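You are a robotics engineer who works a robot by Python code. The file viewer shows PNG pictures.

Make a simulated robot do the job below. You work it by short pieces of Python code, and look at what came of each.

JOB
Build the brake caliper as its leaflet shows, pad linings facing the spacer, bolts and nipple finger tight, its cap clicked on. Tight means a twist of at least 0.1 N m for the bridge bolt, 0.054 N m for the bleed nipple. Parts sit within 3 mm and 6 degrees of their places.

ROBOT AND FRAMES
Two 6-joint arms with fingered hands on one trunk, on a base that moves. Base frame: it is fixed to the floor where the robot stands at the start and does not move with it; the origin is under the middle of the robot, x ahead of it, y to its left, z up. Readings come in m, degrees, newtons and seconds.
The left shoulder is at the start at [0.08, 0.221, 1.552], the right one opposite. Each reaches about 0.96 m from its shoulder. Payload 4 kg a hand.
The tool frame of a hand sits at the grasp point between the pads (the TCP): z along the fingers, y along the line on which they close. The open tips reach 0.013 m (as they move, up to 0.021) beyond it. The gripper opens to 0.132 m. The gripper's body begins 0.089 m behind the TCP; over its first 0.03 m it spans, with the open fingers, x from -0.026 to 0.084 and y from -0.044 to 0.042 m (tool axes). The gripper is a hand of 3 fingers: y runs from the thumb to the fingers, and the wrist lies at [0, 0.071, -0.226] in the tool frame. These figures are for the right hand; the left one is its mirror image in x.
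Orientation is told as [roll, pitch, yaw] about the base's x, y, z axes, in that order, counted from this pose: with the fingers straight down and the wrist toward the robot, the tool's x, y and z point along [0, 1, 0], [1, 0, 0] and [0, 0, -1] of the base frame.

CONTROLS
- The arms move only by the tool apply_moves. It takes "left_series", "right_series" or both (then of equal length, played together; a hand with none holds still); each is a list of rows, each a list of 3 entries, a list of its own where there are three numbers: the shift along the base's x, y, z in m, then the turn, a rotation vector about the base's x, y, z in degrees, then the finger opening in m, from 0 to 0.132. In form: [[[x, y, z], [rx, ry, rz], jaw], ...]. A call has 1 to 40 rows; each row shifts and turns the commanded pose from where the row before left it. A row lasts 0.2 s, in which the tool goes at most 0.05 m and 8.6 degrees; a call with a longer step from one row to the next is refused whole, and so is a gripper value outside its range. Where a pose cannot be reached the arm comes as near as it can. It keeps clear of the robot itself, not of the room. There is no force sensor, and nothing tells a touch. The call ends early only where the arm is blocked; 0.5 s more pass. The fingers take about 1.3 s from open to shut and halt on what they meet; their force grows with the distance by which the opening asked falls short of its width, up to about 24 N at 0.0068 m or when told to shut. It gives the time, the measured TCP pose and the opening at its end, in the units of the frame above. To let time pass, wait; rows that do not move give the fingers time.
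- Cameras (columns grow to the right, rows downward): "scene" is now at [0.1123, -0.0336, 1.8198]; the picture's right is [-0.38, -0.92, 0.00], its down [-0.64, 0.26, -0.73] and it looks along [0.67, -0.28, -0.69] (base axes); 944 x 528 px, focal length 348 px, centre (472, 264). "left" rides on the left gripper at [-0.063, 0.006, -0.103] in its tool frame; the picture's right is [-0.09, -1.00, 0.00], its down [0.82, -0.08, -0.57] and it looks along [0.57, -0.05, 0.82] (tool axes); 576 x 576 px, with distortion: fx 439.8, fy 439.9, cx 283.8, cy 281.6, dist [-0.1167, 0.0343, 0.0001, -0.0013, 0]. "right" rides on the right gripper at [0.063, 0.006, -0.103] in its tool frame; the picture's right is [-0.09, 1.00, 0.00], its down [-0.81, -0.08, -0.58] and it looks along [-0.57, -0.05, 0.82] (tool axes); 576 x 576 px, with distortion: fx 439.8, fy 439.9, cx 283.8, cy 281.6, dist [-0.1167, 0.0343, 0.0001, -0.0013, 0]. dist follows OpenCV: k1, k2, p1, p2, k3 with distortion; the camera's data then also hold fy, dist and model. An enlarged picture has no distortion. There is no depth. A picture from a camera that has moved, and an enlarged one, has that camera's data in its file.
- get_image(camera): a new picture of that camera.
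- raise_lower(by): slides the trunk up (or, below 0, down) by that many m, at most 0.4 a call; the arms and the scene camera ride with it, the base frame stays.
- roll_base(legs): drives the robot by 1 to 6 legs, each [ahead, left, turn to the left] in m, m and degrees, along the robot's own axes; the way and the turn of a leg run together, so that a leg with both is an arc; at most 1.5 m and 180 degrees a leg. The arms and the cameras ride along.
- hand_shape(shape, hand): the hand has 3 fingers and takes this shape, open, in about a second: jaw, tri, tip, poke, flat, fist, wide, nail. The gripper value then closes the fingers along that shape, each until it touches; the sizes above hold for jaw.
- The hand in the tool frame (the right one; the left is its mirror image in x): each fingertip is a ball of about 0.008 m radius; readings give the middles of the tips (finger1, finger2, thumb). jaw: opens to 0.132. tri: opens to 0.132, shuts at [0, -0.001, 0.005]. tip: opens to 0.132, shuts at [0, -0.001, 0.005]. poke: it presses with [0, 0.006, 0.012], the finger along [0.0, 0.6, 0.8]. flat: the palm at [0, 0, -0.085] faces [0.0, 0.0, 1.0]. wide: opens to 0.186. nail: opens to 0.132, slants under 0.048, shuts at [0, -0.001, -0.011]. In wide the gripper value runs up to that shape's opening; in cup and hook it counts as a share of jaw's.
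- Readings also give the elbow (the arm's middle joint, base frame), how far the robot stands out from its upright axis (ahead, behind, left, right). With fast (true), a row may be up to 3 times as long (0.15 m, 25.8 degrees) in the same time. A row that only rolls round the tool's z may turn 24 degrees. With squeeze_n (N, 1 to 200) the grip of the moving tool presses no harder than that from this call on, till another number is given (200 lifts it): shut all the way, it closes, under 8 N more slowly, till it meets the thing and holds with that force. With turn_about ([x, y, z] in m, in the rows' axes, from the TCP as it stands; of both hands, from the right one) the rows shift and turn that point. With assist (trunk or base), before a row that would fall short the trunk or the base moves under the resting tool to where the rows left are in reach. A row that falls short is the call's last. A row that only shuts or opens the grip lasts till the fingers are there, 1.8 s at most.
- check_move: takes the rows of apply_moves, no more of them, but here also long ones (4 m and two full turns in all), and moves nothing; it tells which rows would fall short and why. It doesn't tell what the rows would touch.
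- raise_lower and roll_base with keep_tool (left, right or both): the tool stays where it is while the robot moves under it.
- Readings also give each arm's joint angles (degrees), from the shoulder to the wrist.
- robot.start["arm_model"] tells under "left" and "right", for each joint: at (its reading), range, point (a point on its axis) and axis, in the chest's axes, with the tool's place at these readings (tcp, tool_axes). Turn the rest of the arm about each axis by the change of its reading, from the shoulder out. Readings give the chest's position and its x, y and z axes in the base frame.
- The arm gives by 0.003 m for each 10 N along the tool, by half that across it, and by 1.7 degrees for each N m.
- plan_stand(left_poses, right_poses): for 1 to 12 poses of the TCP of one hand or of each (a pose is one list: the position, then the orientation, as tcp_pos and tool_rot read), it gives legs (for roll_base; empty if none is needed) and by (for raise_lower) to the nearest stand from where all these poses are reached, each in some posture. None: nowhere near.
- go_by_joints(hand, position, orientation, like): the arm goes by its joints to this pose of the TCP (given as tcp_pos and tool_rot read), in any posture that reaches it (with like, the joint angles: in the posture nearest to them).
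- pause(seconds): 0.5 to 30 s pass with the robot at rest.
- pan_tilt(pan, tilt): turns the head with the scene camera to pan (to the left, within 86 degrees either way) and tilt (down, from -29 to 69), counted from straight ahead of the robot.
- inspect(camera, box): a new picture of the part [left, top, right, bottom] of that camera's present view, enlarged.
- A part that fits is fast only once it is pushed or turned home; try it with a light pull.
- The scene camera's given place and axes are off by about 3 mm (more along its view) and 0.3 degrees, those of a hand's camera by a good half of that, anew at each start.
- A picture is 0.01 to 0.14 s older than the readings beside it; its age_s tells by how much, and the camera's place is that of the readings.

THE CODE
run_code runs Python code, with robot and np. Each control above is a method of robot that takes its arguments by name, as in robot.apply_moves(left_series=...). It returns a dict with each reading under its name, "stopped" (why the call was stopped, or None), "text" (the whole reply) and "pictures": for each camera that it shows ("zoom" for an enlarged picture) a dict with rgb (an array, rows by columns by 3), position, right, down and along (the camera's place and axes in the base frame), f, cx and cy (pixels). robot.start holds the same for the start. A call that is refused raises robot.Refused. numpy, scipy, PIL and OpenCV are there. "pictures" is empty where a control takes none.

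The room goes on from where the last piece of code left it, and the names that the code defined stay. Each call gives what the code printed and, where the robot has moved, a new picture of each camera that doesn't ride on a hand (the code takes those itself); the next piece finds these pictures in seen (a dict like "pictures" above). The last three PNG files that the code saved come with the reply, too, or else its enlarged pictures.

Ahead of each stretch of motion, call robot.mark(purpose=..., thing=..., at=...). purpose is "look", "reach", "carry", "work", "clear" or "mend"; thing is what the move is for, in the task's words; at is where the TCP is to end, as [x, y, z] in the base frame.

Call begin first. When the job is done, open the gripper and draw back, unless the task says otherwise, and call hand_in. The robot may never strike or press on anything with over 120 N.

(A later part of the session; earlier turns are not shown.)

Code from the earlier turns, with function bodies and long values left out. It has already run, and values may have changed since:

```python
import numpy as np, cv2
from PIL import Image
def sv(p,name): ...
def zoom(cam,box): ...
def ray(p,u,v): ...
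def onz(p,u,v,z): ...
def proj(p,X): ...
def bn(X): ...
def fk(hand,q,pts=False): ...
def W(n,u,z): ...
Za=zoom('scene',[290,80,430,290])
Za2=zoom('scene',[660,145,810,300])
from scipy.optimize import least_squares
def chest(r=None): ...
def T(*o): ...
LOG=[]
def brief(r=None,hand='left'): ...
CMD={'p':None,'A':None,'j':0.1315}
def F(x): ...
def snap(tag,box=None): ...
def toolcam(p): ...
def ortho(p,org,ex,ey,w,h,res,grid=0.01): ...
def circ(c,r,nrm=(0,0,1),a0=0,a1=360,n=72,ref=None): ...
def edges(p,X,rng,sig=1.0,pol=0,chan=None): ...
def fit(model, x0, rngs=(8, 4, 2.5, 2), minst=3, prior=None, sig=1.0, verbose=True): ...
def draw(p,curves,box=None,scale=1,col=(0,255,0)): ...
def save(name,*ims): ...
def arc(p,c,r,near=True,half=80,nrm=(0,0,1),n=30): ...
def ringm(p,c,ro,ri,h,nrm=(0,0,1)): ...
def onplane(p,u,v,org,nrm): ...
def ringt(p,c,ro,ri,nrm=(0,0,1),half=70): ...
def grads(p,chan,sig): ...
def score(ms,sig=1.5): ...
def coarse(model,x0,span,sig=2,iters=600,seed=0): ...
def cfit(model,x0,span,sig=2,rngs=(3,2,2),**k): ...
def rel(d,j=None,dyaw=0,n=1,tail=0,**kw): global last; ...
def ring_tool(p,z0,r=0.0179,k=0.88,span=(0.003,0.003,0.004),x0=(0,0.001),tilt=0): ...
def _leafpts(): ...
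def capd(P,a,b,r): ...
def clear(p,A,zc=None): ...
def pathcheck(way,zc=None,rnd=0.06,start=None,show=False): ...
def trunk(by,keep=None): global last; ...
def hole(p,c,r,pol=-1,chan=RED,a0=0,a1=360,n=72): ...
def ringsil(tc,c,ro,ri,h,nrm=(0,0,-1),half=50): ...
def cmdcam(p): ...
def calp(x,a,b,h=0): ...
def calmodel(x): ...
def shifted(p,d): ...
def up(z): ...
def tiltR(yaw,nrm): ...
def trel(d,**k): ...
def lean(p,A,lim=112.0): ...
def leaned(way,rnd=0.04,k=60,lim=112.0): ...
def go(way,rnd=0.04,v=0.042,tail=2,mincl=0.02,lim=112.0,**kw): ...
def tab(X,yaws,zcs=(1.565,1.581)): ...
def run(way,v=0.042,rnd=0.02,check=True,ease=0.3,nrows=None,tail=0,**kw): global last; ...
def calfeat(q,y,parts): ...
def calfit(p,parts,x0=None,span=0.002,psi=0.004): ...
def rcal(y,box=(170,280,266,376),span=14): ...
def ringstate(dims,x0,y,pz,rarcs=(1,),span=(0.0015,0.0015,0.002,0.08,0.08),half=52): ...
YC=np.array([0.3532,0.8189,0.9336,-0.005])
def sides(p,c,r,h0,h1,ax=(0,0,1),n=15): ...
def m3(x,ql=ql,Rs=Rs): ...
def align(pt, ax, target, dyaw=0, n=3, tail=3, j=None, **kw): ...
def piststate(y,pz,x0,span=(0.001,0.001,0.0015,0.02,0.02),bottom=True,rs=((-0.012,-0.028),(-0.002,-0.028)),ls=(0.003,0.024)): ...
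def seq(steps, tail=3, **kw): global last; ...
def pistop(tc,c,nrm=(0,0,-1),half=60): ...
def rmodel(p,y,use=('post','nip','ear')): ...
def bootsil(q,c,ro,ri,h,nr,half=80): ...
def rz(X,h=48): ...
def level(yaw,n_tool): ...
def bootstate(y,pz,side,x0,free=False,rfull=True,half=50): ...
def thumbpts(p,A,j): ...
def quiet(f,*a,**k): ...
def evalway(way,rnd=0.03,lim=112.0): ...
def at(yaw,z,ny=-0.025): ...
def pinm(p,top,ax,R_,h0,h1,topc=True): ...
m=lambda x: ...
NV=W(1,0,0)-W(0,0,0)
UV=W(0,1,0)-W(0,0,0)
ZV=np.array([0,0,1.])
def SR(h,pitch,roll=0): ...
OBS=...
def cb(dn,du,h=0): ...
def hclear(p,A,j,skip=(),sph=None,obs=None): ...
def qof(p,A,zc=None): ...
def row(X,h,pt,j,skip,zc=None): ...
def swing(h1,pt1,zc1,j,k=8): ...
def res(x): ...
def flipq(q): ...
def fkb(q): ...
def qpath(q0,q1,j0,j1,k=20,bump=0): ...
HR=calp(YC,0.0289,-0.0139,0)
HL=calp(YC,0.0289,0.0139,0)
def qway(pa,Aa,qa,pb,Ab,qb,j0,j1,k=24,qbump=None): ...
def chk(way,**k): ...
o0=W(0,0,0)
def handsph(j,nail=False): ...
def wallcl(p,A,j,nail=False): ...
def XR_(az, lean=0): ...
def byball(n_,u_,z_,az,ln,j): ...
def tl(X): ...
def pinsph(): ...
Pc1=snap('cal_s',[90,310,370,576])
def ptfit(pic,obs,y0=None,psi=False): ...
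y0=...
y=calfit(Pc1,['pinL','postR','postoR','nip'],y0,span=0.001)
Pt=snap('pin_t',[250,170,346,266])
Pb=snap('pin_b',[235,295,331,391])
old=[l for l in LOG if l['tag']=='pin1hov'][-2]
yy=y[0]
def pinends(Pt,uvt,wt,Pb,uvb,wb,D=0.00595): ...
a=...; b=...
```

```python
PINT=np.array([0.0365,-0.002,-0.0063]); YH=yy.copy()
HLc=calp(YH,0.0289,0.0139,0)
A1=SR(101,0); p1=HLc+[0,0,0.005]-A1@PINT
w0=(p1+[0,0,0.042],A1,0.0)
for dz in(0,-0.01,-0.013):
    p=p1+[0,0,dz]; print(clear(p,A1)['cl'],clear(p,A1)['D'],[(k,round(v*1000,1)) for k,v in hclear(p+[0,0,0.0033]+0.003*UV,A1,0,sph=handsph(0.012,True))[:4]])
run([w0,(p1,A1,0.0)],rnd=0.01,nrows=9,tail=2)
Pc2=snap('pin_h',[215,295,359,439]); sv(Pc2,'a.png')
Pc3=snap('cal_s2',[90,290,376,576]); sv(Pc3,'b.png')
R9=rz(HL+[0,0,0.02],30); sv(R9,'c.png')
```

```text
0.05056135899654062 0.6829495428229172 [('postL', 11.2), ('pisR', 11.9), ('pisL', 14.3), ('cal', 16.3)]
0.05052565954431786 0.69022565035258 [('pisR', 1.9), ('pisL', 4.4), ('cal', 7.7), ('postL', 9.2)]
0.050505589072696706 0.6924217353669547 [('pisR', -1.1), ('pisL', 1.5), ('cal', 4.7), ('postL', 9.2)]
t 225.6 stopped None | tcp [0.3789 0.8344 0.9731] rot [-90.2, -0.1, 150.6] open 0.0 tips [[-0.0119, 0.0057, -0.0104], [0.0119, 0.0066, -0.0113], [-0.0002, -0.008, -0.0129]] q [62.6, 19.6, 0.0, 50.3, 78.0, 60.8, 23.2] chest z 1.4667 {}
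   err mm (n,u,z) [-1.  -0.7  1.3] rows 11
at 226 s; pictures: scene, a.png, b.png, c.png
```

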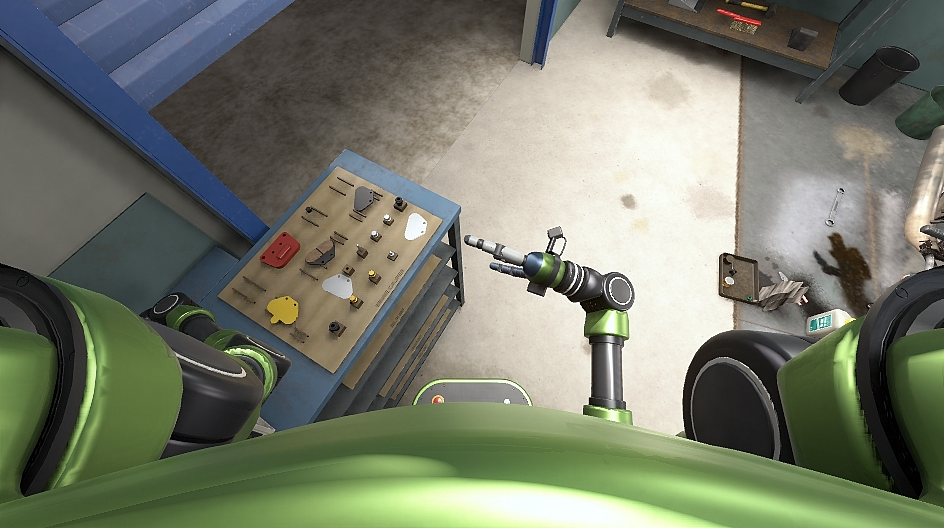

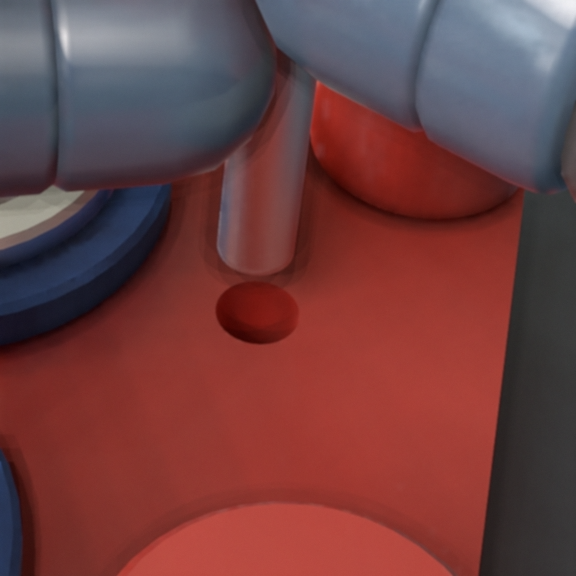

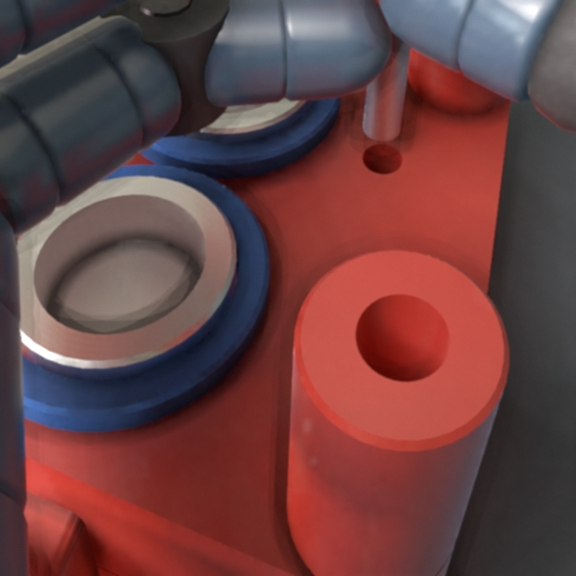

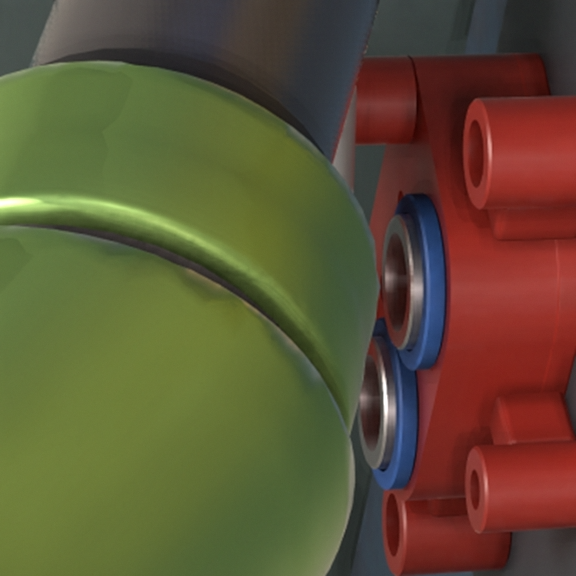

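```python
y0=ptfit(Pc3,[((0.0289,0.0139,0),(382,158)),((0.0388,-0.0378,0.033),(402,337)),((0,-0.0204,0.0067),(121,262))],YH)
y1=calfit(Pc3,['pinL','postR','postoR'],y0,span=0.001)[0]; print(y1.round(4))
pc=cmdcam(Pc2)
tip=CMD['p']+CMD['A']@PINT
for z_ in(y1[2]-0.001,y1[2],y1[2]+0.001):
    H=onz(pc,257,312,z_); print(round(z_,4),bn(H),'tip',bn(tip),'diff tool',(CMD['A'].T@(H-tip)*1000).round(1))
print(np.ravel(proj(pc,CMD['p']+CMD['A']@(PINT-[0.001,0,0]))), 'hole D',83*np.dot(H-pc['position'],pc['along'])/pc['f'])
print(T((pc,257,312),(cmdcam(Pc1),402,224)))
```

```text
ptfit [ 0.3543  0.8157  0.9297 -0.0065] [ 0.8  0.8  0.1 -1.3 -0.8  1.2]
  fit med px 0.49, inliers 60/116
[ 0.3541  0.8163  0.929  -0.0055]
0.928 [0.383 0.831 0.928] tip [0.383  0.8293 0.9353] diff tool [ 7.3 -0.3  1.6]
0.929 [0.3831 0.83   0.929 ] tip [0.383  0.8293 0.9353] diff tool [ 6.3 -0.2  0.7]
0.93 [0.3832 0.8291 0.93  ] tip [0.383  0.8293 0.9353] diff tool [ 5.3 -0.1 -0.3]
[262.1996 253.0308] hole D 0.006609120668069882
(array([0.3828, 0.8327, 0.9261]), array([0.1, 0.1]))
at 226 s; pictures: none, as the robot has not moved
```

```python
A=CMD['A'].copy(); p=CMD['p']-0.0005*A[:,1]+0.0002*A[:,2]
run([(p+[0,0,-0.003],A,0.0),(p+[0,0,-0.011],A,0.0)],rnd=0.001,nrows=6,tail=2)
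Pc2=snap('pin_in',[215,295,359,439]); sv(Pc2,'a.png')
Pt2=snap('pin_t',[250,170,346,266]); save('b.png',Pt['rgb'],Pt2['rgb'])
```

```text
t 227.3 stopped None | tcp [0.3795 0.8345 0.9613] rot [-90.2, -0.1, 150.7] open 0.0 tips [[-0.0119, 0.0057, -0.0104], [0.0119, 0.0066, -0.0113], [-0.0002, -0.008, -0.0129]] q [62.7, 21.1, 0.0, 45.7, 76.3, 61.4, 26.6] chest z 1.4667 {}
   err mm (n,u,z) [-0.8 -0.9  0.5] rows 8
at 227 s; pictures: scene, a.png, b.png
```

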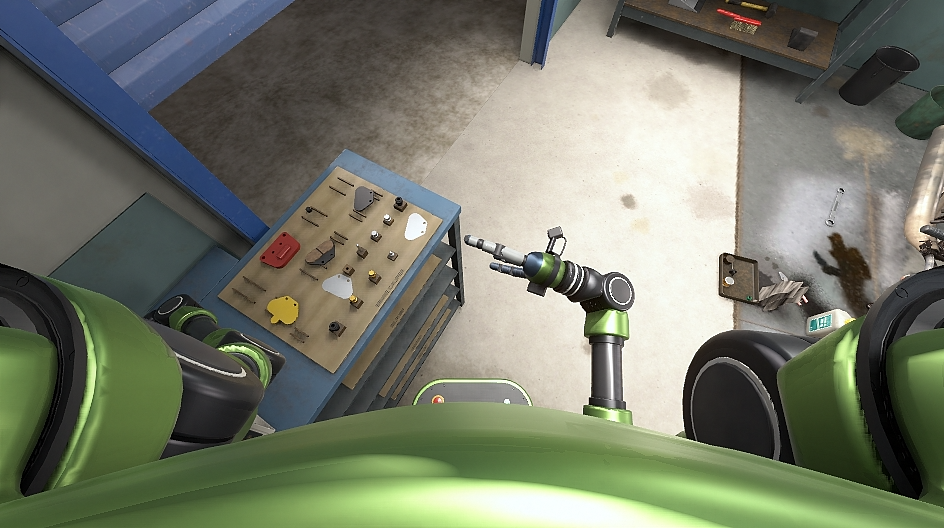

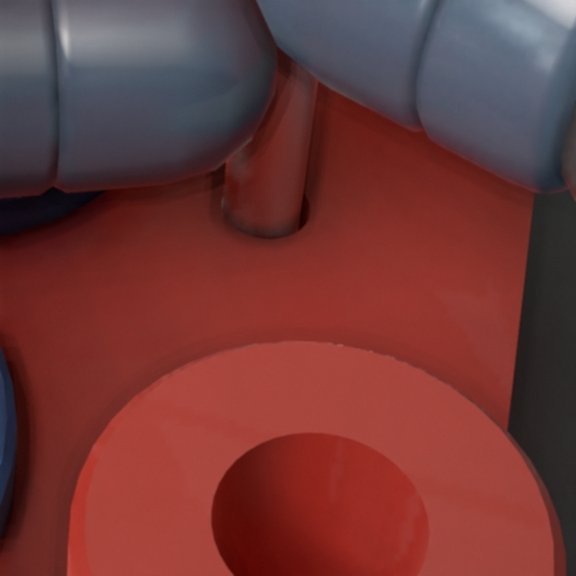

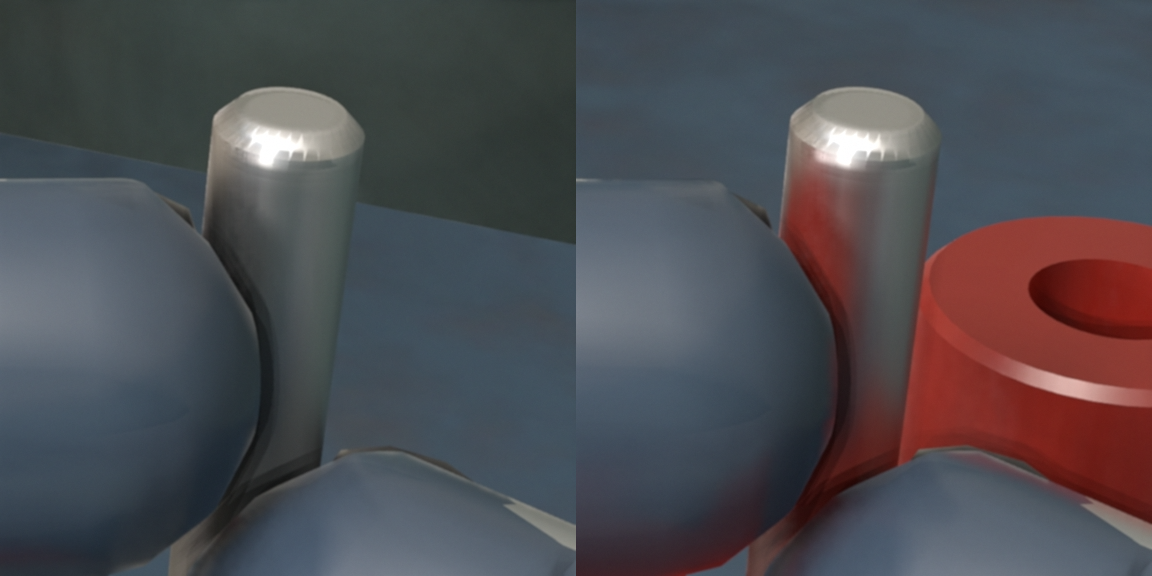

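```python
A=CMD['A'].copy(); p=CMD['p']-0.0002*A[:,1]+[0,0,-0.002]
run([(p,A,0.0)],nrows=1,tail=1)
robot.mark(purpose='clear',thing='pad pin',at=p.round(4).tolist())
rel([0,0,0],j=0.012,n=1,tail=2)
Pc2=snap('pin_rel',[190,160,410,380]); sv(Pc2,'a.png')
```

```text
t 228.0 stopped None | tcp [0.379  0.8345 0.9586] rot [-90.2, -0.1, 150.6] open 0.0 tips [[-0.0119, 0.0057, -0.0104], [0.0119, 0.0066, -0.0113], [-0.0002, -0.008, -0.0129]] q [62.6, 21.4, 0.0, 44.9, 76.1, 61.6, 27.2] chest z 1.4667 {}
   err mm (n,u,z) [-1.5 -1.  -0.2] rows 2
t 229.6 stopped None | tcp [0.3791 0.8344 0.9583] rot [-90.2, -0.1, 150.6] open 0.0114 tips [[-0.0117, 0.0149, -0.011], [0.0116, 0.0133, -0.0109], [0.0002, -0.0155, -0.0114]] q [62.6, 21.5, 0.0, 44.8, 76.1, 61.6, 27.2] chest z 1.4667 {}
   err mm [-1.5 -1.1 -0.5]
at 230 s; pictures: scene, a.png
```

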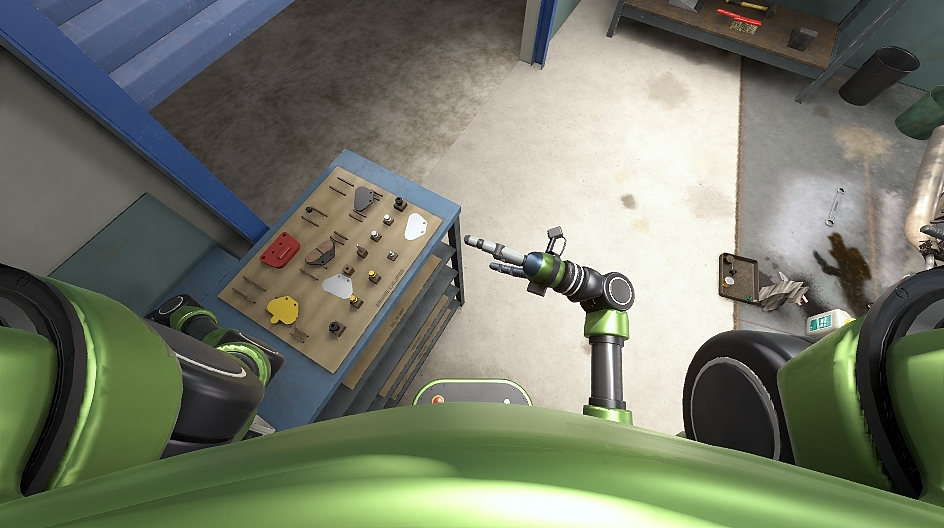

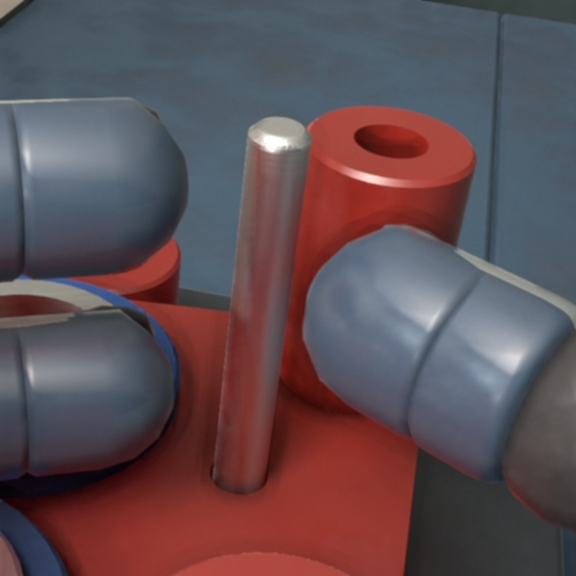

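```python
pc=cmdcam(Pc2); B=onz(pc,240,473,0.929); print(bn(B))
for h_ in(0.042,0.043,0.044,0.045): print(h_,np.ravel(proj(pc,B+[0,0,h_])))
Lf=zoom('right',[120,350,310,540]); sv(Lf,'a.png')
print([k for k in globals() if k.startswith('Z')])
```

```text
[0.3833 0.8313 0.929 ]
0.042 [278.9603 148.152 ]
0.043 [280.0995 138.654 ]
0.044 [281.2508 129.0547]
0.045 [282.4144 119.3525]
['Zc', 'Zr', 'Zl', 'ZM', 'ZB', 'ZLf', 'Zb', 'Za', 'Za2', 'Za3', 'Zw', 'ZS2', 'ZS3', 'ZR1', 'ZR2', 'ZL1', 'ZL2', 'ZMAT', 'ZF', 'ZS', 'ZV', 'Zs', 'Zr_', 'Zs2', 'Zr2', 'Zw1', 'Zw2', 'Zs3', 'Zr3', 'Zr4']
at 230 s; pictures: a.png
```

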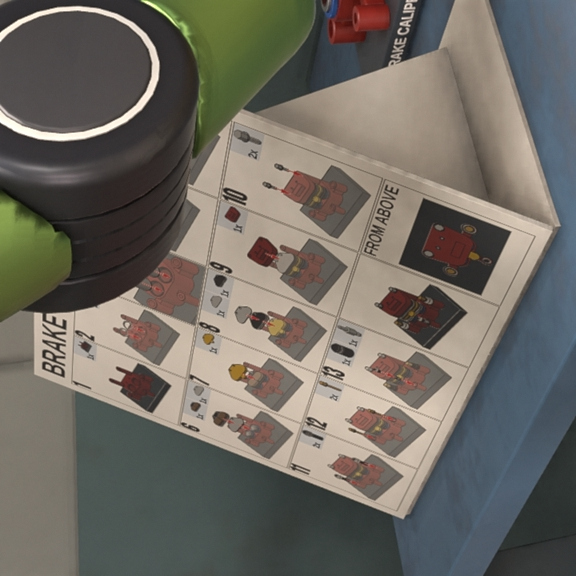

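```python
c=[]
for i,l in enumerate(LOG):
    if 'cmdA' not in l: continue
    pc=cmdcam(l); v=HR-np.array(pc['position']); ang=np.degrees(np.arccos(-v[2]/np.linalg.norm(v)))
    uv=np.ravel(proj(pc,HR))
    if v@pc['along']>0 and ang<35 and 20<uv[0]<556 and 20<uv[1]<556: c.append((round(ang,1),i,l['tag'],round(pc['f']/np.linalg.norm(v)/1000,1),uv.round()))
print(sorted(c,key=lambda t:t[0])[:12])
ims=[]
for a_,i,t,s,uv in sorted(c,key=lambda t:t[0])[:6]:
    h_=int(max(s*9,12)); u_,v_=uv.astype(int); cr=LOG[i]['rgb'][max(v_-h_,0):v_+h_,max(u_-h_,0):u_+h_]; ims.append(cv2.resize(cr,(250,250),interpolation=cv2.INTER_CUBIC))
if ims: Image.fromarray(np.hstack(ims)).save('a.png')
Lf=zoom('right',[160,455,256,520]); Image.fromarray(np.rot90(Lf['rgb'],-1).copy()).save('b.png')
for k in('ZLf','Zb','Za','Za2','Za3','Zl','ZF'): print(k,globals()[k]['rgb'].shape if isinstance(globals()[k],dict) else None)
Image.fromarray(np.vstack([Za['rgb'],Za2['rgb']])).save('c.png')
```

```text
[(np.float64(16.0), 70, 'low', np.float64(3.1), array([227., 117.])), (np.float64(16.0), 71, 'z', np.float64(7.6), array([143.,  22.])), (np.float64(16.0), 72, 'z', np.float64(5.1), array([190., 200.])), (np.float64(16.4), 73, 'z', np.float64(7.9), array([134.,  28.])), (np.float64(16.4), 74, 'z', np.float64(5.3), array([184., 205.])), (np.float64(17.2), 75, 'z', np.float64(8.3), array([130.,  45.])), (np.float64(17.2), 76, 'z', np.float64(5.6), array([181., 216.])), (np.float64(18.1), 77, 'z', np.float64(8.8), array([122.,  62.])), (np.float64(18.1), 78, 'z', np.float64(8.8), array([122.,  62.])), (np.float64(18.1), 79, 'z', np.float64(5.9), array([176., 228.])), (np.float64(19.8), 137, 'pin1hov', np.float64(2.0), array([263., 392.])), (np.float64(19.8), 138, 'pin1hovz', np.float64(3.1), array([226., 355.]))]
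ZLf (528, 944, 3)
Zb (528, 944, 3)
Za (528, 944, 3)
Za2 (528, 944, 3)
Za3 (528, 944, 3)
Zl (576, 576, 3)
ZF None
at 230 s; pictures: a.png, b.png, c.png
```

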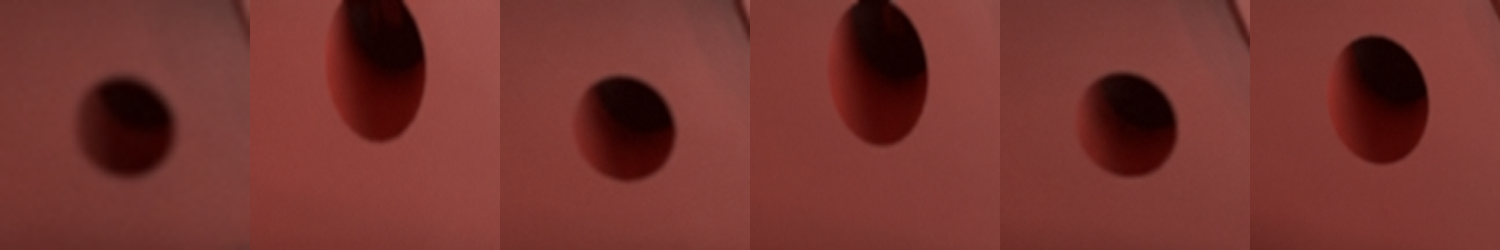

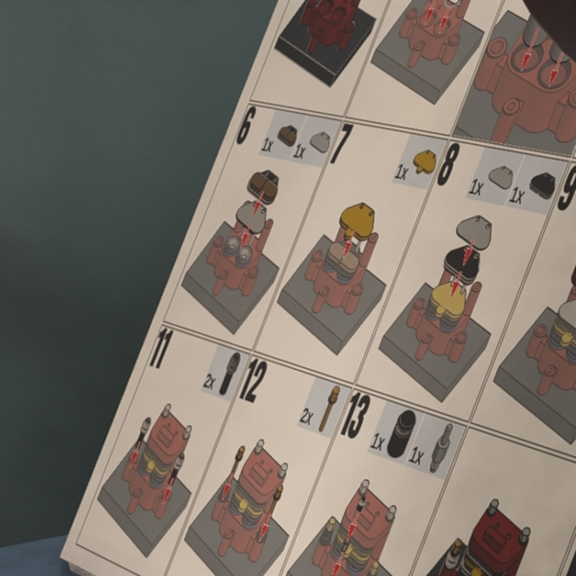

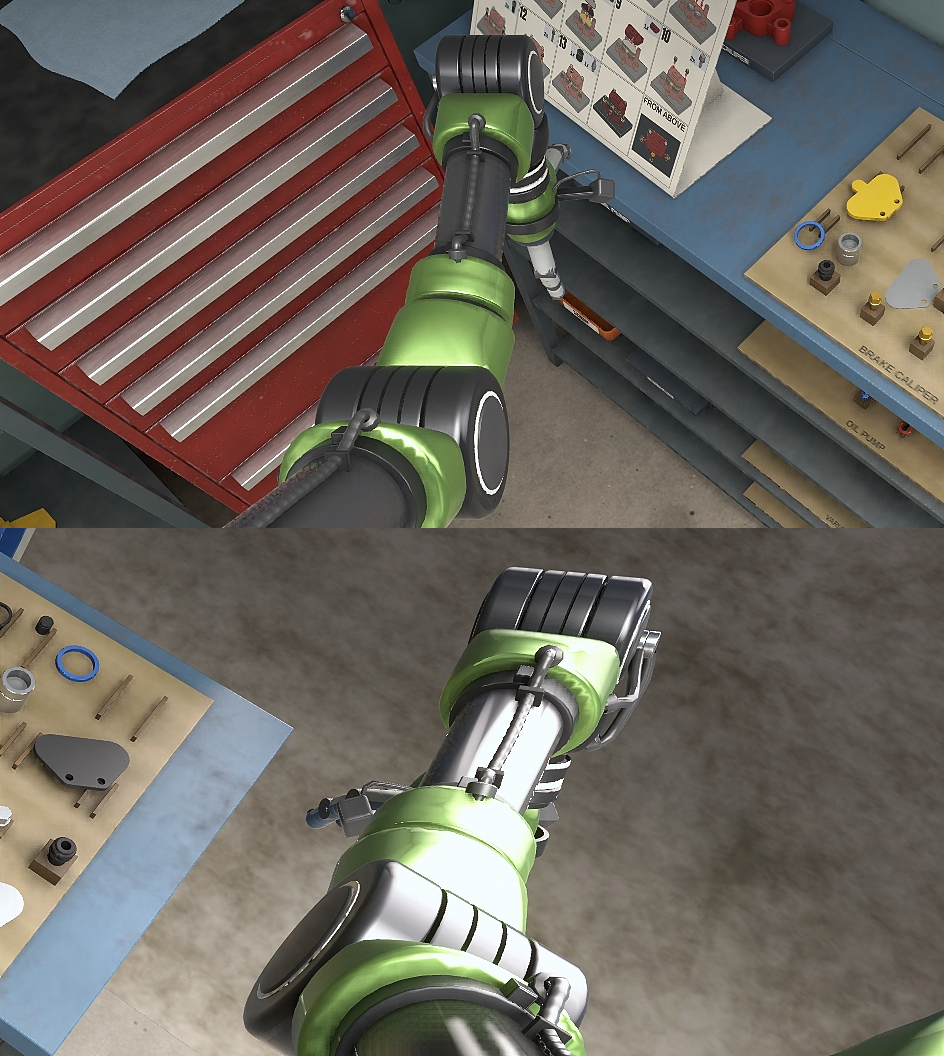

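```python
c_=cb(0.0289,0.0139,0.044); OBS['pinL']=(c_[0],c_[1],0.003,c_[2])
OBS['gp1']=(0.0702,0.3786,0.0085,0.9344); OBS['spacer']=(0.217,0.486,0.045,0.912); OBS['bridge']=(0.333,0.364,0.05,0.918)
def handsph2(j,nail=False):
    return np.r_[handsph(j,nail),[[0.0,0.015,-0.15,0.044]]]
for zc in(1.466,1.52,1.58):
  for h in(-95,-100,-105,-110):
    for pt in(8,12):
        A=SR(h,pt); p=W(0.139,0.267,0.9295)-0.002*A[:,2]; q=qof(p,A,zc); cl=clear(p,A,zc)
        print(zc,h,pt,[(k,round(v*1000)) for k,v in hclear(p,A,0,('pin2','blk2'),sph=handsph2(0.014))[:4]],None if q is None else (np.round(q).astype(int).tolist(),'cl %.3f D %.3f'%(cl['cl'],cl['D'])))
```

```text
1.466 -95 8 [('gp2', 4), ('pad1', 5), ('spacer', 9), ('mat', 15)] ([44, 0, 0, 74, 75, -116, -16], 'cl 0.121 D 0.619')
1.466 -95 12 [('gp2', 4), ('pad1', 8), ('mat', 17), ('spacer', 21)] ([44, 0, 0, 77, 73, -116, -12], 'cl 0.123 D 0.607')
1.466 -100 8 [('pad1', 4), ('spacer', 9), ('gp2', 9), ('mat', 15)] ([44, 4, 0, 70, 72, -120, -18], 'cl 0.123 D 0.631')
1.466 -100 12 [('pad1', 7), ('gp2', 9), ('mat', 17), ('spacer', 19)] ([43, 3, 0, 74, 71, -120, -14], 'cl 0.126 D 0.619')
1.466 -105 8 [('pad1', 3), ('spacer', 9), ('mat', 15), ('gp2', 15)] ([43, 7, 0, 66, 70, -124, -20], 'cl 0.127 D 0.644')
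1.466 -105 12 [('pad1', 6), ('gp2', 15), ('mat', 17), ('spacer', 18)] ([43, 6, 0, 70, 69, -124, -16], 'cl 0.129 D 0.632')
1.466 -110 8 [('pad1', 2), ('spacer', 11), ('mat', 15), ('blk1', 19)] ([42, 11, 0, 61, 67, -127, -23], 'cl 0.131 D 0.656')
1.466 -110 12 [('pad1', 5), ('mat', 17), ('spacer', 20), ('blk1', 21)] ([42, 9, 0, 66, 66, -127, -19], 'cl 0.133 D 0.644')
1.52 -95 8 [('gp2', 4), ('pad1', 5), ('spacer', 9), ('mat', 15)] ([44, 5, 0, 58, 70, -113, -27], 'cl 0.125 D 0.664')
1.52 -95 12 [('gp2', 4), ('pad1', 8), ('mat', 17), ('spacer', 21)] ([44, 4, 0, 63, 68, -112, -22], 'cl 0.127 D 0.651')
1.52 -100 8 [('pad1', 4), ('spacer', 9), ('gp2', 9), ('mat', 15)] ([44, 9, 0, 53, 67, -116, -30], 'cl 0.128 D 0.675')
1.52 -100 12 [('pad1', 7), ('gp2', 9), ('mat', 17), ('spacer', 19)] ([43, 7, 0, 59, 65, -116, -25], 'cl 0.130 D 0.663')
1.52 -105 8 [('pad1', 3), ('spacer', 9), ('mat', 15), ('gp2', 15)] ([43, 13, 0, 48, 63, -119, -34], 'cl 0.132 D 0.687')
1.52 -105 12 [('pad1', 6), ('gp2', 15), ('mat', 17), ('spacer', 18)] ([43, 11, 0, 54, 62, -119, -28], 'cl 0.134 D 0.674')
1.52 -110 8 [('pad1', 2), ('spacer', 11), ('mat', 15), ('blk1', 19)] ([42, 17, 0, 41, 59, -121, -38], 'cl 0.138 D 0.699')
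1.52 -110 12 [('pad1', 5), ('mat', 17), ('spacer', 20), ('blk1', 21)] ([42, 15, 0, 48, 58, -121, -32], 'cl 0.139 D 0.686')
1.58 -95 8 [('gp2', 4), ('pad1', 5), ('spacer', 9), ('mat', 15)] ([44, 17, 0, 26, 64, -105, -46], 'cl 0.131 D 0.715')
1.58 -95 12 [('gp2', 4), ('pad1', 8), ('mat', 17), ('spacer', 21)] ([44, 12, 0, 38, 63, -106, -37], 'cl 0.131 D 0.702')
1.58 -100 8 [('pad1', 4), ('spacer', 9), ('gp2', 9), ('mat', 15)] None
1.58 -100 12 [('pad1', 7), ('gp2', 9), ('mat', 17), ('spacer', 19)] ([43, 18, 0, 29, 59, -107, -42], 'cl 0.136 D 0.713')
1.58 -105 8 [('pad1', 3), ('spacer', 9), ('mat', 15), ('gp2', 15)] None
1.58 -105 12 [('pad1', 6), ('gp2', 15), ('mat', 17), ('spacer', 18)] None
1.58 -110 8 [('pad1', 2), ('spacer', 11), ('mat', 15), ('blk1', 19)] None
1.58 -110 12 [('pad1', 5), ('mat', 17), ('spacer', 20), ('blk1', 21)] None
at 230 s; pictures: none, as the robot has not moved
```

```python
def envcl(p,A,j,nail=False,zc=None,extra=None,skip=('mat',)):
    S=handsph2(j,nail)
    if extra is not None: S=np.r_[S,extra]
    Pw=p+S[:,:3]@A.T; nn=(Pw-o0)@NV;uu=(Pw-o0)@UV;zz=Pw[:,2];r_=S[:,3]
    wall=np.min(np.where(uu-r_<0.40,0.46,0.505)-nn-r_)
    nb=0.21+0.055*np.clip((1.145-zz)/0.26,0,1)
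    d=np.sqrt(np.maximum(np.maximum(nn-nb,0.10-nn),0)**2+np.maximum(0.668-uu,0)**2+np.maximum(zz-1.147,0)**2)-r_
    cl=clear(p,A,zc)
    return dict(wall=wall,leaf=d.min(),arm=cl['cl'] if cl else -1,obs=hclear(p,A,j,skip,sph=S)[0][1],low=np.min(zz-r_)-0.89)
def fkz(q,zc):
    c,Rc=chest(); c=c.copy(); c[2]=zc; t,B=fk('left',q)[:2]; return c+Rc@t,Rc@B
def optpath(qa,qb,zc,ja,jb,nail=False,extra=None,want=dict(wall=0.035,leaf=0.03,arm=0.035,obs=0.025,low=0.035),k=14):
    from scipy.optimize import minimize
    ts=np.linspace(0,1,k+1)[1:-1]
    def path(b,t): return qa+(qb-qa)*t+np.array([b[0],b[1],0,b[2],b[3],b[4],b[5]])*np.sin(np.pi*t)
    def cost(b):
        c=1e-6*np.sum(b**2)
        for t in ts:
            p,A=fkz(path(b,t),zc); e=envcl(p,A,ja+(jb-ja)*t,nail,zc,extra)
            c+=sum(max(want[k_]*min(1,np.sin(np.pi*t)*1.5)-e[k_],0)**2 for k_ in want)*30
        return c
    s=minimize(cost,np.zeros(6),method='Powell',options=dict(maxfev=700,xtol=0.5,ftol=1e-3))
    b=s.x; return np.array([b[0],b[1],0,b[2],b[3],b[4],b[5]]),s.fun
def showway(wy,nail=False,zc=None,extra=None,step=2):
    for p,A,j in wy[::step]+[wy[-1]]:
        print(np.round(bn(p),3),'pitch %.0f'%np.degrees(np.arcsin(-A[2,2])),{k:round(float(v),3) for k,v in envcl(p,A,j,nail,zc,extra).items()})
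PN2t=W(0.139,0.267,0.9442)
ZC2=1.55; Ah=SR(-97,10); ph=W(0.139,0.267,0.9295+0.04)-0.002*Ah[:,2]
qa=flipq(qof(CMD['p'],CMD['A'])); qb=qof(ph,Ah,ZC2); print(qa,qb,qof(ph-[0,0,0.04],Ah,ZC2))
bmp,f_=optpath(qa,qb,ZC2,0.03,0.03); print(bmp,f_)
wy=[(*fkz(qa+(qb-qa)*t+bmp*np.sin(np.pi*t),ZC2),0.03) for t in np.linspace(0,1,21)]
showway(wy,zc=ZC2)
```

```text
[62.104  21.732   0.     44.2262 76.1022 61.7637 27.5111] [  43.8206    4.6649    0.       61.9546   68.8597 -114.8569  -23.6479] [  43.8216    9.7497    0.       47.256    65.099  -111.0884  -33.2592]
[  8.0866 -16.7851   0.      26.9592   4.9551  11.2875   2.7738] 0.0012372684037080927
[0.381 0.834 1.041] pitch 0 {'wall': 0.048, 'leaf': 0.096, 'arm': 0.048, 'obs': 0.048, 'low': 0.107}
[0.396 0.827 1.022] pitch 3 {'wall': 0.041, 'leaf': 0.07, 'arm': 0.046, 'obs': 0.026, 'low': 0.098}
[0.411 0.804 1.012] pitch 6 {'wall': 0.037, 'leaf': 0.045, 'arm': 0.044, 'obs': 0.022, 'low': 0.095}
[0.427 0.764 1.008] pitch 8 {'wall': 0.037, 'leaf': 0.031, 'arm': 0.045, 'obs': 0.025, 'low': 0.096}
[0.442 0.703 1.006] pitch 9 {'wall': 0.037, 'leaf': 0.031, 'arm': 0.049, 'obs': 0.053, 'low': 0.096}
[0.448 0.623 1.   ] pitch 10 {'wall': 0.036, 'leaf': 0.04, 'arm': 0.056, 'obs': 0.099, 'low': 0.091}
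[0.436 0.527 0.988] pitch 12 {'wall': 0.054, 'leaf': 0.052, 'arm': 0.066, 'obs': 0.074, 'low': 0.08}
[0.397 0.426 0.972] pitch 14 {'wall': 0.06, 'leaf': 0.07, 'arm': 0.08, 'obs': 0.038, 'low': 0.066}
[0.326 0.339 0.957] pitch 16 {'wall': 0.105, 'leaf': 0.092, 'arm': 0.096, 'obs': 0.023, 'low': 0.051}
[0.233 0.283 0.954] pitch 15 {'wall': 0.184, 'leaf': 0.118, 'arm': 0.113, 'obs': 0.024, 'low': 0.046}
[0.137 0.268 0.97 ] pitch 10 {'wall': 0.229, 'leaf': 0.148, 'arm': 0.131, 'obs': 0.014, 'low': 0.059}
[0.137 0.268 0.97 ] pitch 10 {'wall': 0.229, 'leaf': 0.148, 'arm': 0.131, 'obs': 0.014, 'low': 0.059}
at 230 s; pictures: none, as the robot has not moved
```

```python
ZC2=1.557; Ah=SR(-87,11); ph=W(0.139,0.267,0.978)-0.002*Ah[:,2]
qb=qof(ph,Ah,ZC2)
Af=SR(-96,10); pf=W(0.139,0.267,0.9295)-0.002*Af[:,2]; print(qb,qof(pf,Af,ZC2),qof(pf+[0,0,0.025],Af,ZC2),clear(pf,Af,ZC2))
bmp,f_=optpath(qa,qb,ZC2,0.03,0.03,want=dict(wall=0.035,leaf=0.028,arm=0.035,obs=0.03,low=0.085)); print(bmp,f_)
wy=[(*fkz(qa+(qb-qa)*t+bmp*np.sin(np.pi*t),ZC2),0.03) for t in np.linspace(0,1,21)]
showway(wy,zc=ZC2)
```

```text
[  44.097    -2.4837    0.       71.2053   73.6656 -106.7386  -18.0852] [  43.9078   10.1277    0.       45.2073   65.1641 -109.6976  -34.538 ] [  43.9072    6.3811    0.       55.479    67.4619 -112.3216  -28.1366] {'cl': np.float64(0.1289730911649203), 'q6': np.float64(109.69764470180533), 'D': np.float64(0.6911402763646707), 'q1': np.float64(43.907832070317816), 'q4': np.float64(45.20732178451925)}
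[  7.0657 -15.0541   0.      29.9609   5.7644  12.7015   0.5441] 0.0013701528657967764
[0.381 0.834 1.048] pitch 0 {'wall': 0.048, 'leaf': 0.098, 'arm': 0.048, 'obs': 0.054, 'low': 0.114}
[0.396 0.826 1.039] pitch 3 {'wall': 0.04, 'leaf': 0.077, 'arm': 0.047, 'obs': 0.043, 'low': 0.115}
[0.41  0.805 1.042] pitch 5 {'wall': 0.036, 'leaf': 0.055, 'arm': 0.046, 'obs': 0.048, 'low': 0.123}
[0.426 0.768 1.052] pitch 6 {'wall': 0.035, 'leaf': 0.04, 'arm': 0.048, 'obs': 0.067, 'low': 0.135}
[0.44  0.712 1.062] pitch 6 {'wall': 0.037, 'leaf': 0.038, 'arm': 0.052, 'obs': 0.089, 'low': 0.144}
[0.447 0.636 1.065] pitch 5 {'wall': 0.035, 'leaf': 0.045, 'arm': 0.054, 'obs': 0.134, 'low': 0.147}
[0.439 0.544 1.055] pitch 6 {'wall': 0.051, 'leaf': 0.057, 'arm': 0.062, 'obs': 0.124, 'low': 0.141}
[0.404 0.445 1.034] pitch 9 {'wall': 0.08, 'leaf': 0.072, 'arm': 0.077, 'obs': 0.097, 'low': 0.123}
[0.337 0.354 1.006] pitch 12 {'wall': 0.096, 'leaf': 0.091, 'arm': 0.097, 'obs': 0.072, 'low': 0.1}
[0.243 0.291 0.984] pitch 13 {'wall': 0.179, 'leaf': 0.112, 'arm': 0.114, 'obs': 0.049, 'low': 0.076}
[0.137 0.268 0.979] pitch 11 {'wall': 0.266, 'leaf': 0.135, 'arm': 0.129, 'obs': 0.02, 'low': 0.068}
[0.137 0.268 0.979] pitch 11 {'wall': 0.266, 'leaf': 0.135, 'arm': 0.129, 'obs': 0.02, 'low': 0.068}
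at 230 s; pictures: none, as the robot has not moved
```

```python
robot.mark(purpose='clear',thing='pad pin',at=(CMD['p']+[0,0,0.09]).round(4).tolist())
trunk(0.09,'right')
Pk=snap('pin1done'); sv(Pk,'a.png')
robot.mark(purpose='reach',thing='pad pin',at=pf.round(4).tolist())
last=robot.hand_shape(shape='jaw',hand='left'); CMD['j']=0.132
qa=flipq(qof(CMD['p'],CMD['A'])); qb=qof(ph,Ah)
wy=qway(CMD['p'],CMD['A'],qa,ph,Ah,qb,0.132,0.02,k=30,qbump=bmp)
wy=[(p,A,max(0.02,0.132-0.112*(i+1)/5)) for i,(p,A,j) in enumerate(wy)]
print(min(wallcl(p,A,j)[0] for p,A,j in wy), chk(wy,rnd=0.008))
```

```text
t 231.8 stopped None | tcp [0.3798 0.8358 1.0479] rot [-90.2, -0.1, 150.7] open 0.0115 tips [[-0.0117, 0.0149, -0.011], [0.0116, 0.0133, -0.0109], [0.0002, -0.0155, -0.0114]] q [62.7, 21.0, 0.0, 46.1, 76.5, 61.3, 26.3] chest z 1.5528 {}
   err mm [-0.7  0.4 -0.9] [-0.807, 0.033]
0.03127238599809129 (35, 'every row is in reach\nleft fingertips at the last pose, as now bent (base frame): [[0.723, -0.322, 0.989], [0.726, -0.319, 0.966], [0.61, -0.23, 0.978]]')
at 233 s; pictures: scene, a.png
```

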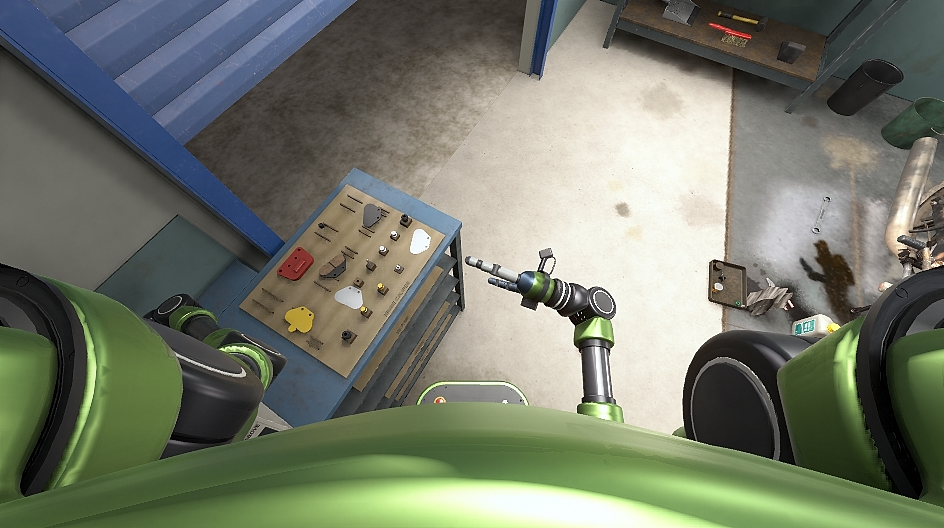

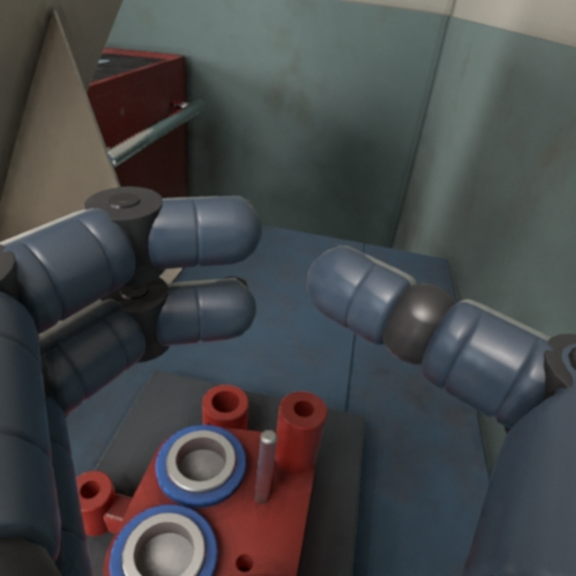

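```python
Am=SR(-93,10); pm=W(0.139,0.267,0.947)-0.002*Am[:,2]
run(wy+[(pm,Am,0.018)],rnd=0.008,nrows=37,tail=2)
P5=snap('pin2side'); sv(P5,'a.png')
P5z=snap('pin2sidez',[200,170,400,370]); sv(P5z,'b.png')
R5=rz(W(0.11,0.285,0.935),55); sv(R5,'c.png')
```

```text
t 241.4 stopped None | tcp [0.1383 0.2683 0.9484] rot [-80.1, 0.1, -43.4] open 0.0187 tips [[-0.0127, 0.0177, 0.0052], [0.0122, 0.0177, 0.0044], [0.0005, -0.0188, 0.0033]] q [44.8, 4.5, 0.0, 57.1, 68.9, -110.4, -27.7] chest z 1.553 {}
   err mm (n,u,z) [-0.8 -0.7  1.1] rows 39
at 241 s; pictures: scene, a.png, b.png, c.png
```

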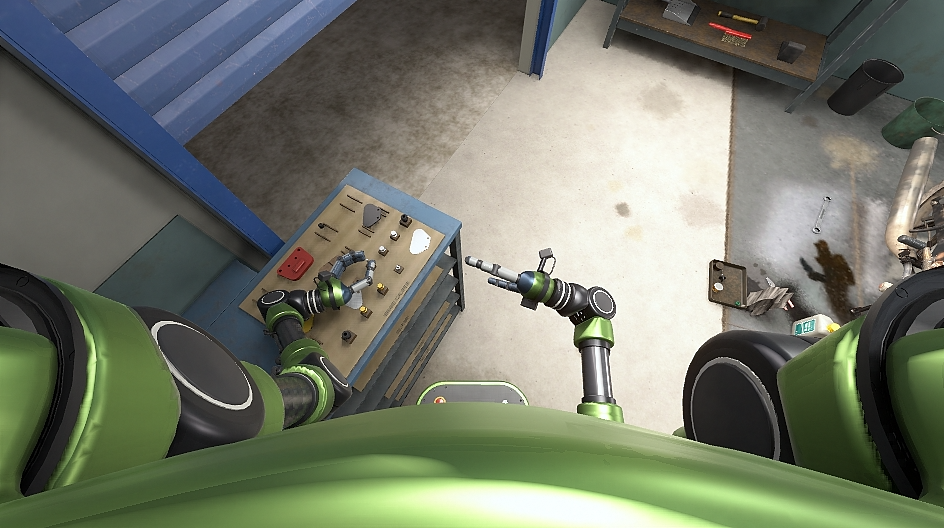

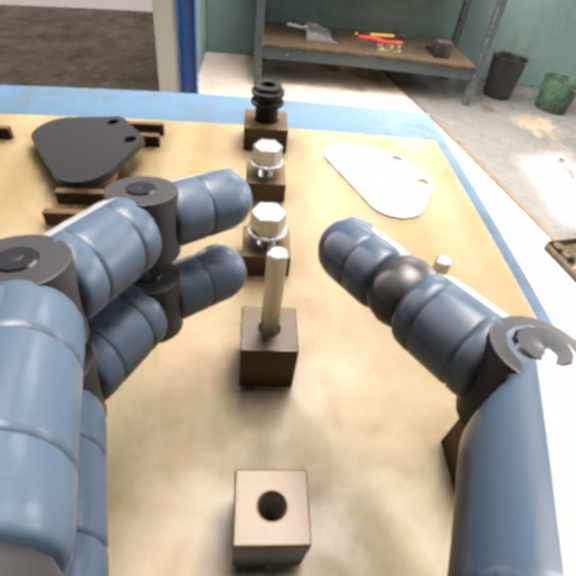

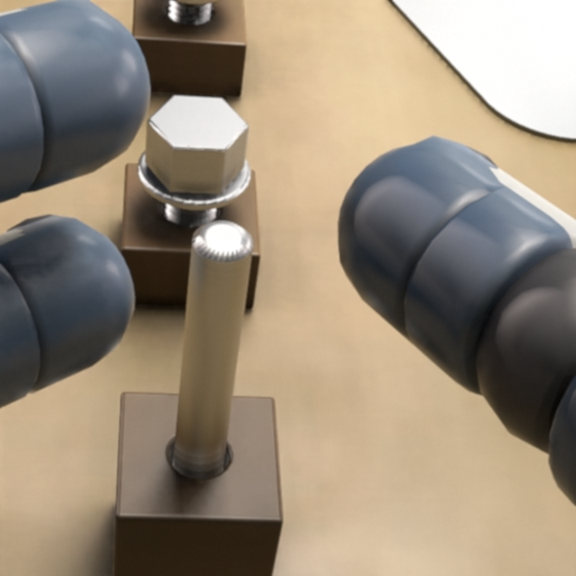

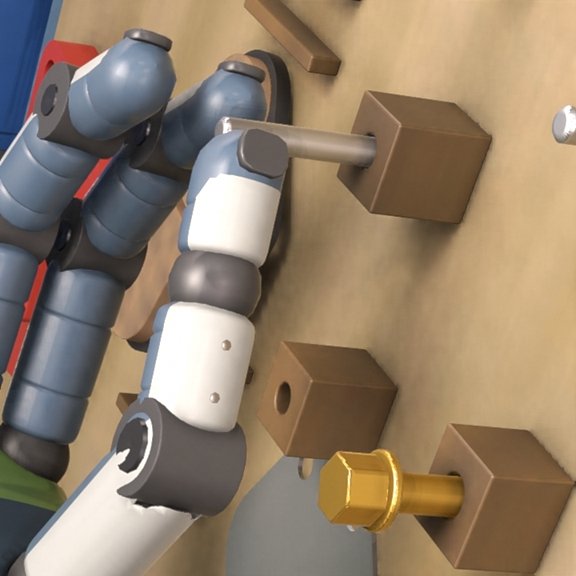

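```python
pc=cmdcam(P5z); pf_=cmdcam(P5)
def TT(*o):
    b,e=T(*o); return b.round(4),tl(W(*b)).round(4),e
print('pin top',TT((pc,223,238),(R5,222,128)))
print('blk corner',TT((pc,274,397),(R5,402,122)),TT((pc,282,520),(R5,371,213)))
print('up',TT((pc,56,88),(R5,128,88)));print('low',TT((pc,51,297),(R5,222,112)));print('th',TT((pc,428,227),(R5,235,178)))
print('thumb PIP top',TT((pf_,533,345),(R5,131,445)))
print('gp2',bn(onz(R5,332,488,0.9344)))
def sq(x):
    c=W(x[0],x[1],x[2]); a=x[3]; e1=np.cos(a)*NV+np.sin(a)*UV; e2=np.cross(ZV,e1); s=0.011
    return np.concatenate([np.ravel(proj(pc,c+s*(i*e1+j*e2)))-uv for (i,j),uv in zip(((1,-1),(-1,-1),(-1,1),(1,1)),((122,393),(274,397),(282,520),(116,516)))])
s=least_squares(sq,[0.139,0.267,0.91,0],x_scale=[1e-3]*3+[0.1]); print(s.x,s.fun)
print('top on axis',[ (z_,bn(onz(pc,223,238,z_)).round(4)) for z_ in(0.940,0.942,0.944)])
```

```text
pin top (array([0.1408, 0.2652, 0.9435]), array([0.0032, 0.0019, 0.0043]), array([1.3, 1.3]))
blk corner (array([0.1315, 0.2561, 0.9097]), array([ 0.0348, -0.0069,  0.0196]), array([1.4, 1.4])) (array([0.1315, 0.2751, 0.9099]), array([ 0.0379, -0.0079,  0.0009]), array([1.1, 1.1]))
up (array([0.1568, 0.2647, 0.9592]), array([-0.0123,  0.0179,  0.0012]), array([0.7, 0.7]))
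low (array([0.1576, 0.2675, 0.9365]), array([0.0106, 0.0185, 0.0024]), array([1.2, 1.2]))
th (array([0.121 , 0.2674, 0.9476]), array([-0.0007, -0.018 ,  0.0024]), array([0.9, 0.9]))
thumb PIP top (array([0.096 , 0.3135, 0.9653]), array([-0.0103, -0.0454, -0.0447]), array([0.6, 0.6]))
gp2 [0.0702 0.3051 0.9344]
[ 0.1386  0.2498  0.8884 -0.0018] [ 0.1789 -1.3138 -0.8295  0.0564 -0.1878  0.7795  0.7723  0.3798]
top on axis [(0.94, array([0.1398, 0.263 , 0.94  ])), (0.942, array([0.1401, 0.2652, 0.942 ])), (0.944, array([0.1403, 0.2675, 0.944 ]))]
at 241 s; pictures: none, as the robot has not moved
```

```python
Af=SR(-96,10)
pinxy=W(0.1408,0.2652,0.929)
pf=pinxy-0.0018*(np.cos(np.radians(-96))*NV+np.sin(np.radians(-96))*UV)+0.0003*Af[:,1]
print(bn(pf),bn(CMD['p']))
run([(pf,Af,0.011)],nrows=4,tail=2)
P7z=snap('pin2side2',[200,150,400,350]); sv(P7z,'b.png')
R7=rz(W(0.14,0.27,0.932),30); sv(R7,'c.png')
```

```text
[0.1413 0.267  0.929 ] [0.1391 0.269  0.9473]
t 242.8 stopped None | tcp [0.1403 0.2657 0.9285] rot [-80.2, 0.2, -46.4] open 0.0107 tips [[-0.013, 0.0132, 0.0054], [0.0121, 0.0133, 0.0055], [-0.0001, -0.0131, 0.0037]] q [44.3, 9.8, 0.0, 46.3, 65.6, -110.3, -33.8] chest z 1.553 {}
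   err mm (n,u,z) [-1.  -1.3 -0.5] rows 6
at 243 s; pictures: scene, b.png, c.png
```

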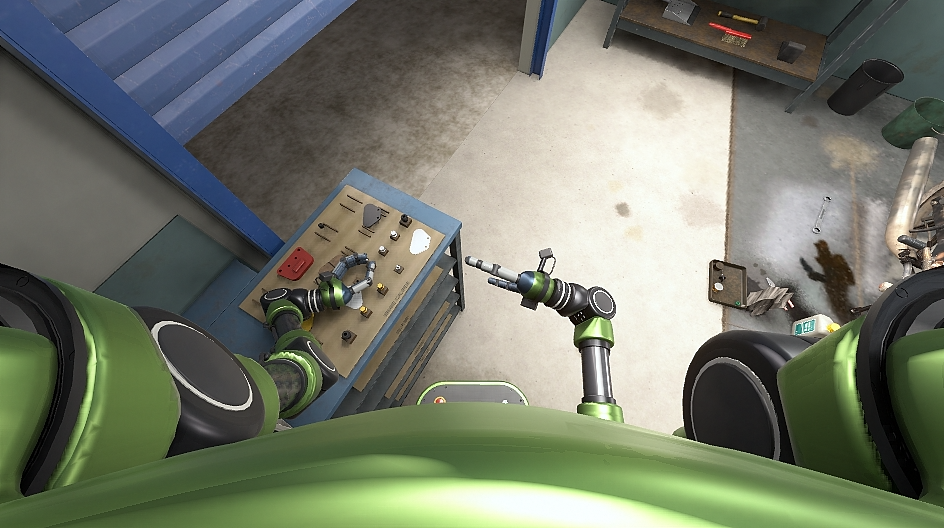

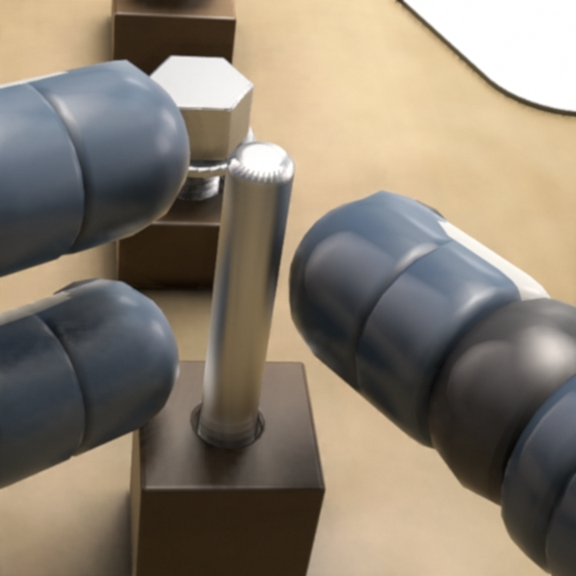

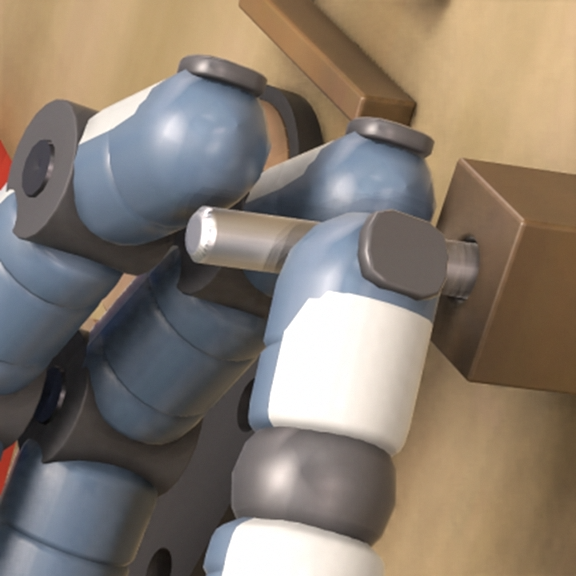

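```python
pc=cmdcam(P7z)
for nm,a,b in(('top',(263,157),(199,235)),('hole',(228,425),(466,268)),('up',(96,152),(193,140)),('low',(96,361),(358,196)),('th',(379,280),(358,294))):
    print(nm,TT((pc,*a),(R7,*b)))
print(last['left_fingertips'])
```

```text
top (array([0.1408, 0.2657, 0.9436]), array([-0.0146, -0.0004, -0.0013]), array([0.9, 0.9]))
hole (array([0.1411, 0.2659, 0.9095]), array([ 0.019 , -0.0001,  0.0044]), array([1.3, 1.3]))
up (array([0.1555, 0.2604, 0.9403]), array([-0.012 ,  0.0148,  0.003 ]), array([1.2, 1.2]))
low (array([0.1554, 0.2644, 0.9178]), array([0.0108, 0.0143, 0.003 ]), array([1.5, 1.5]))
th (array([0.1278, 0.2653, 0.9293]), array([-0.0008, -0.0132,  0.003 ]), array([0.8, 0.8]))
[[-0.013, 0.0132, 0.0054], [0.0121, 0.0133, 0.0055], [-0.0001, -0.0131, 0.0037]]
at 243 s; pictures: none, as the robot has not moved
```

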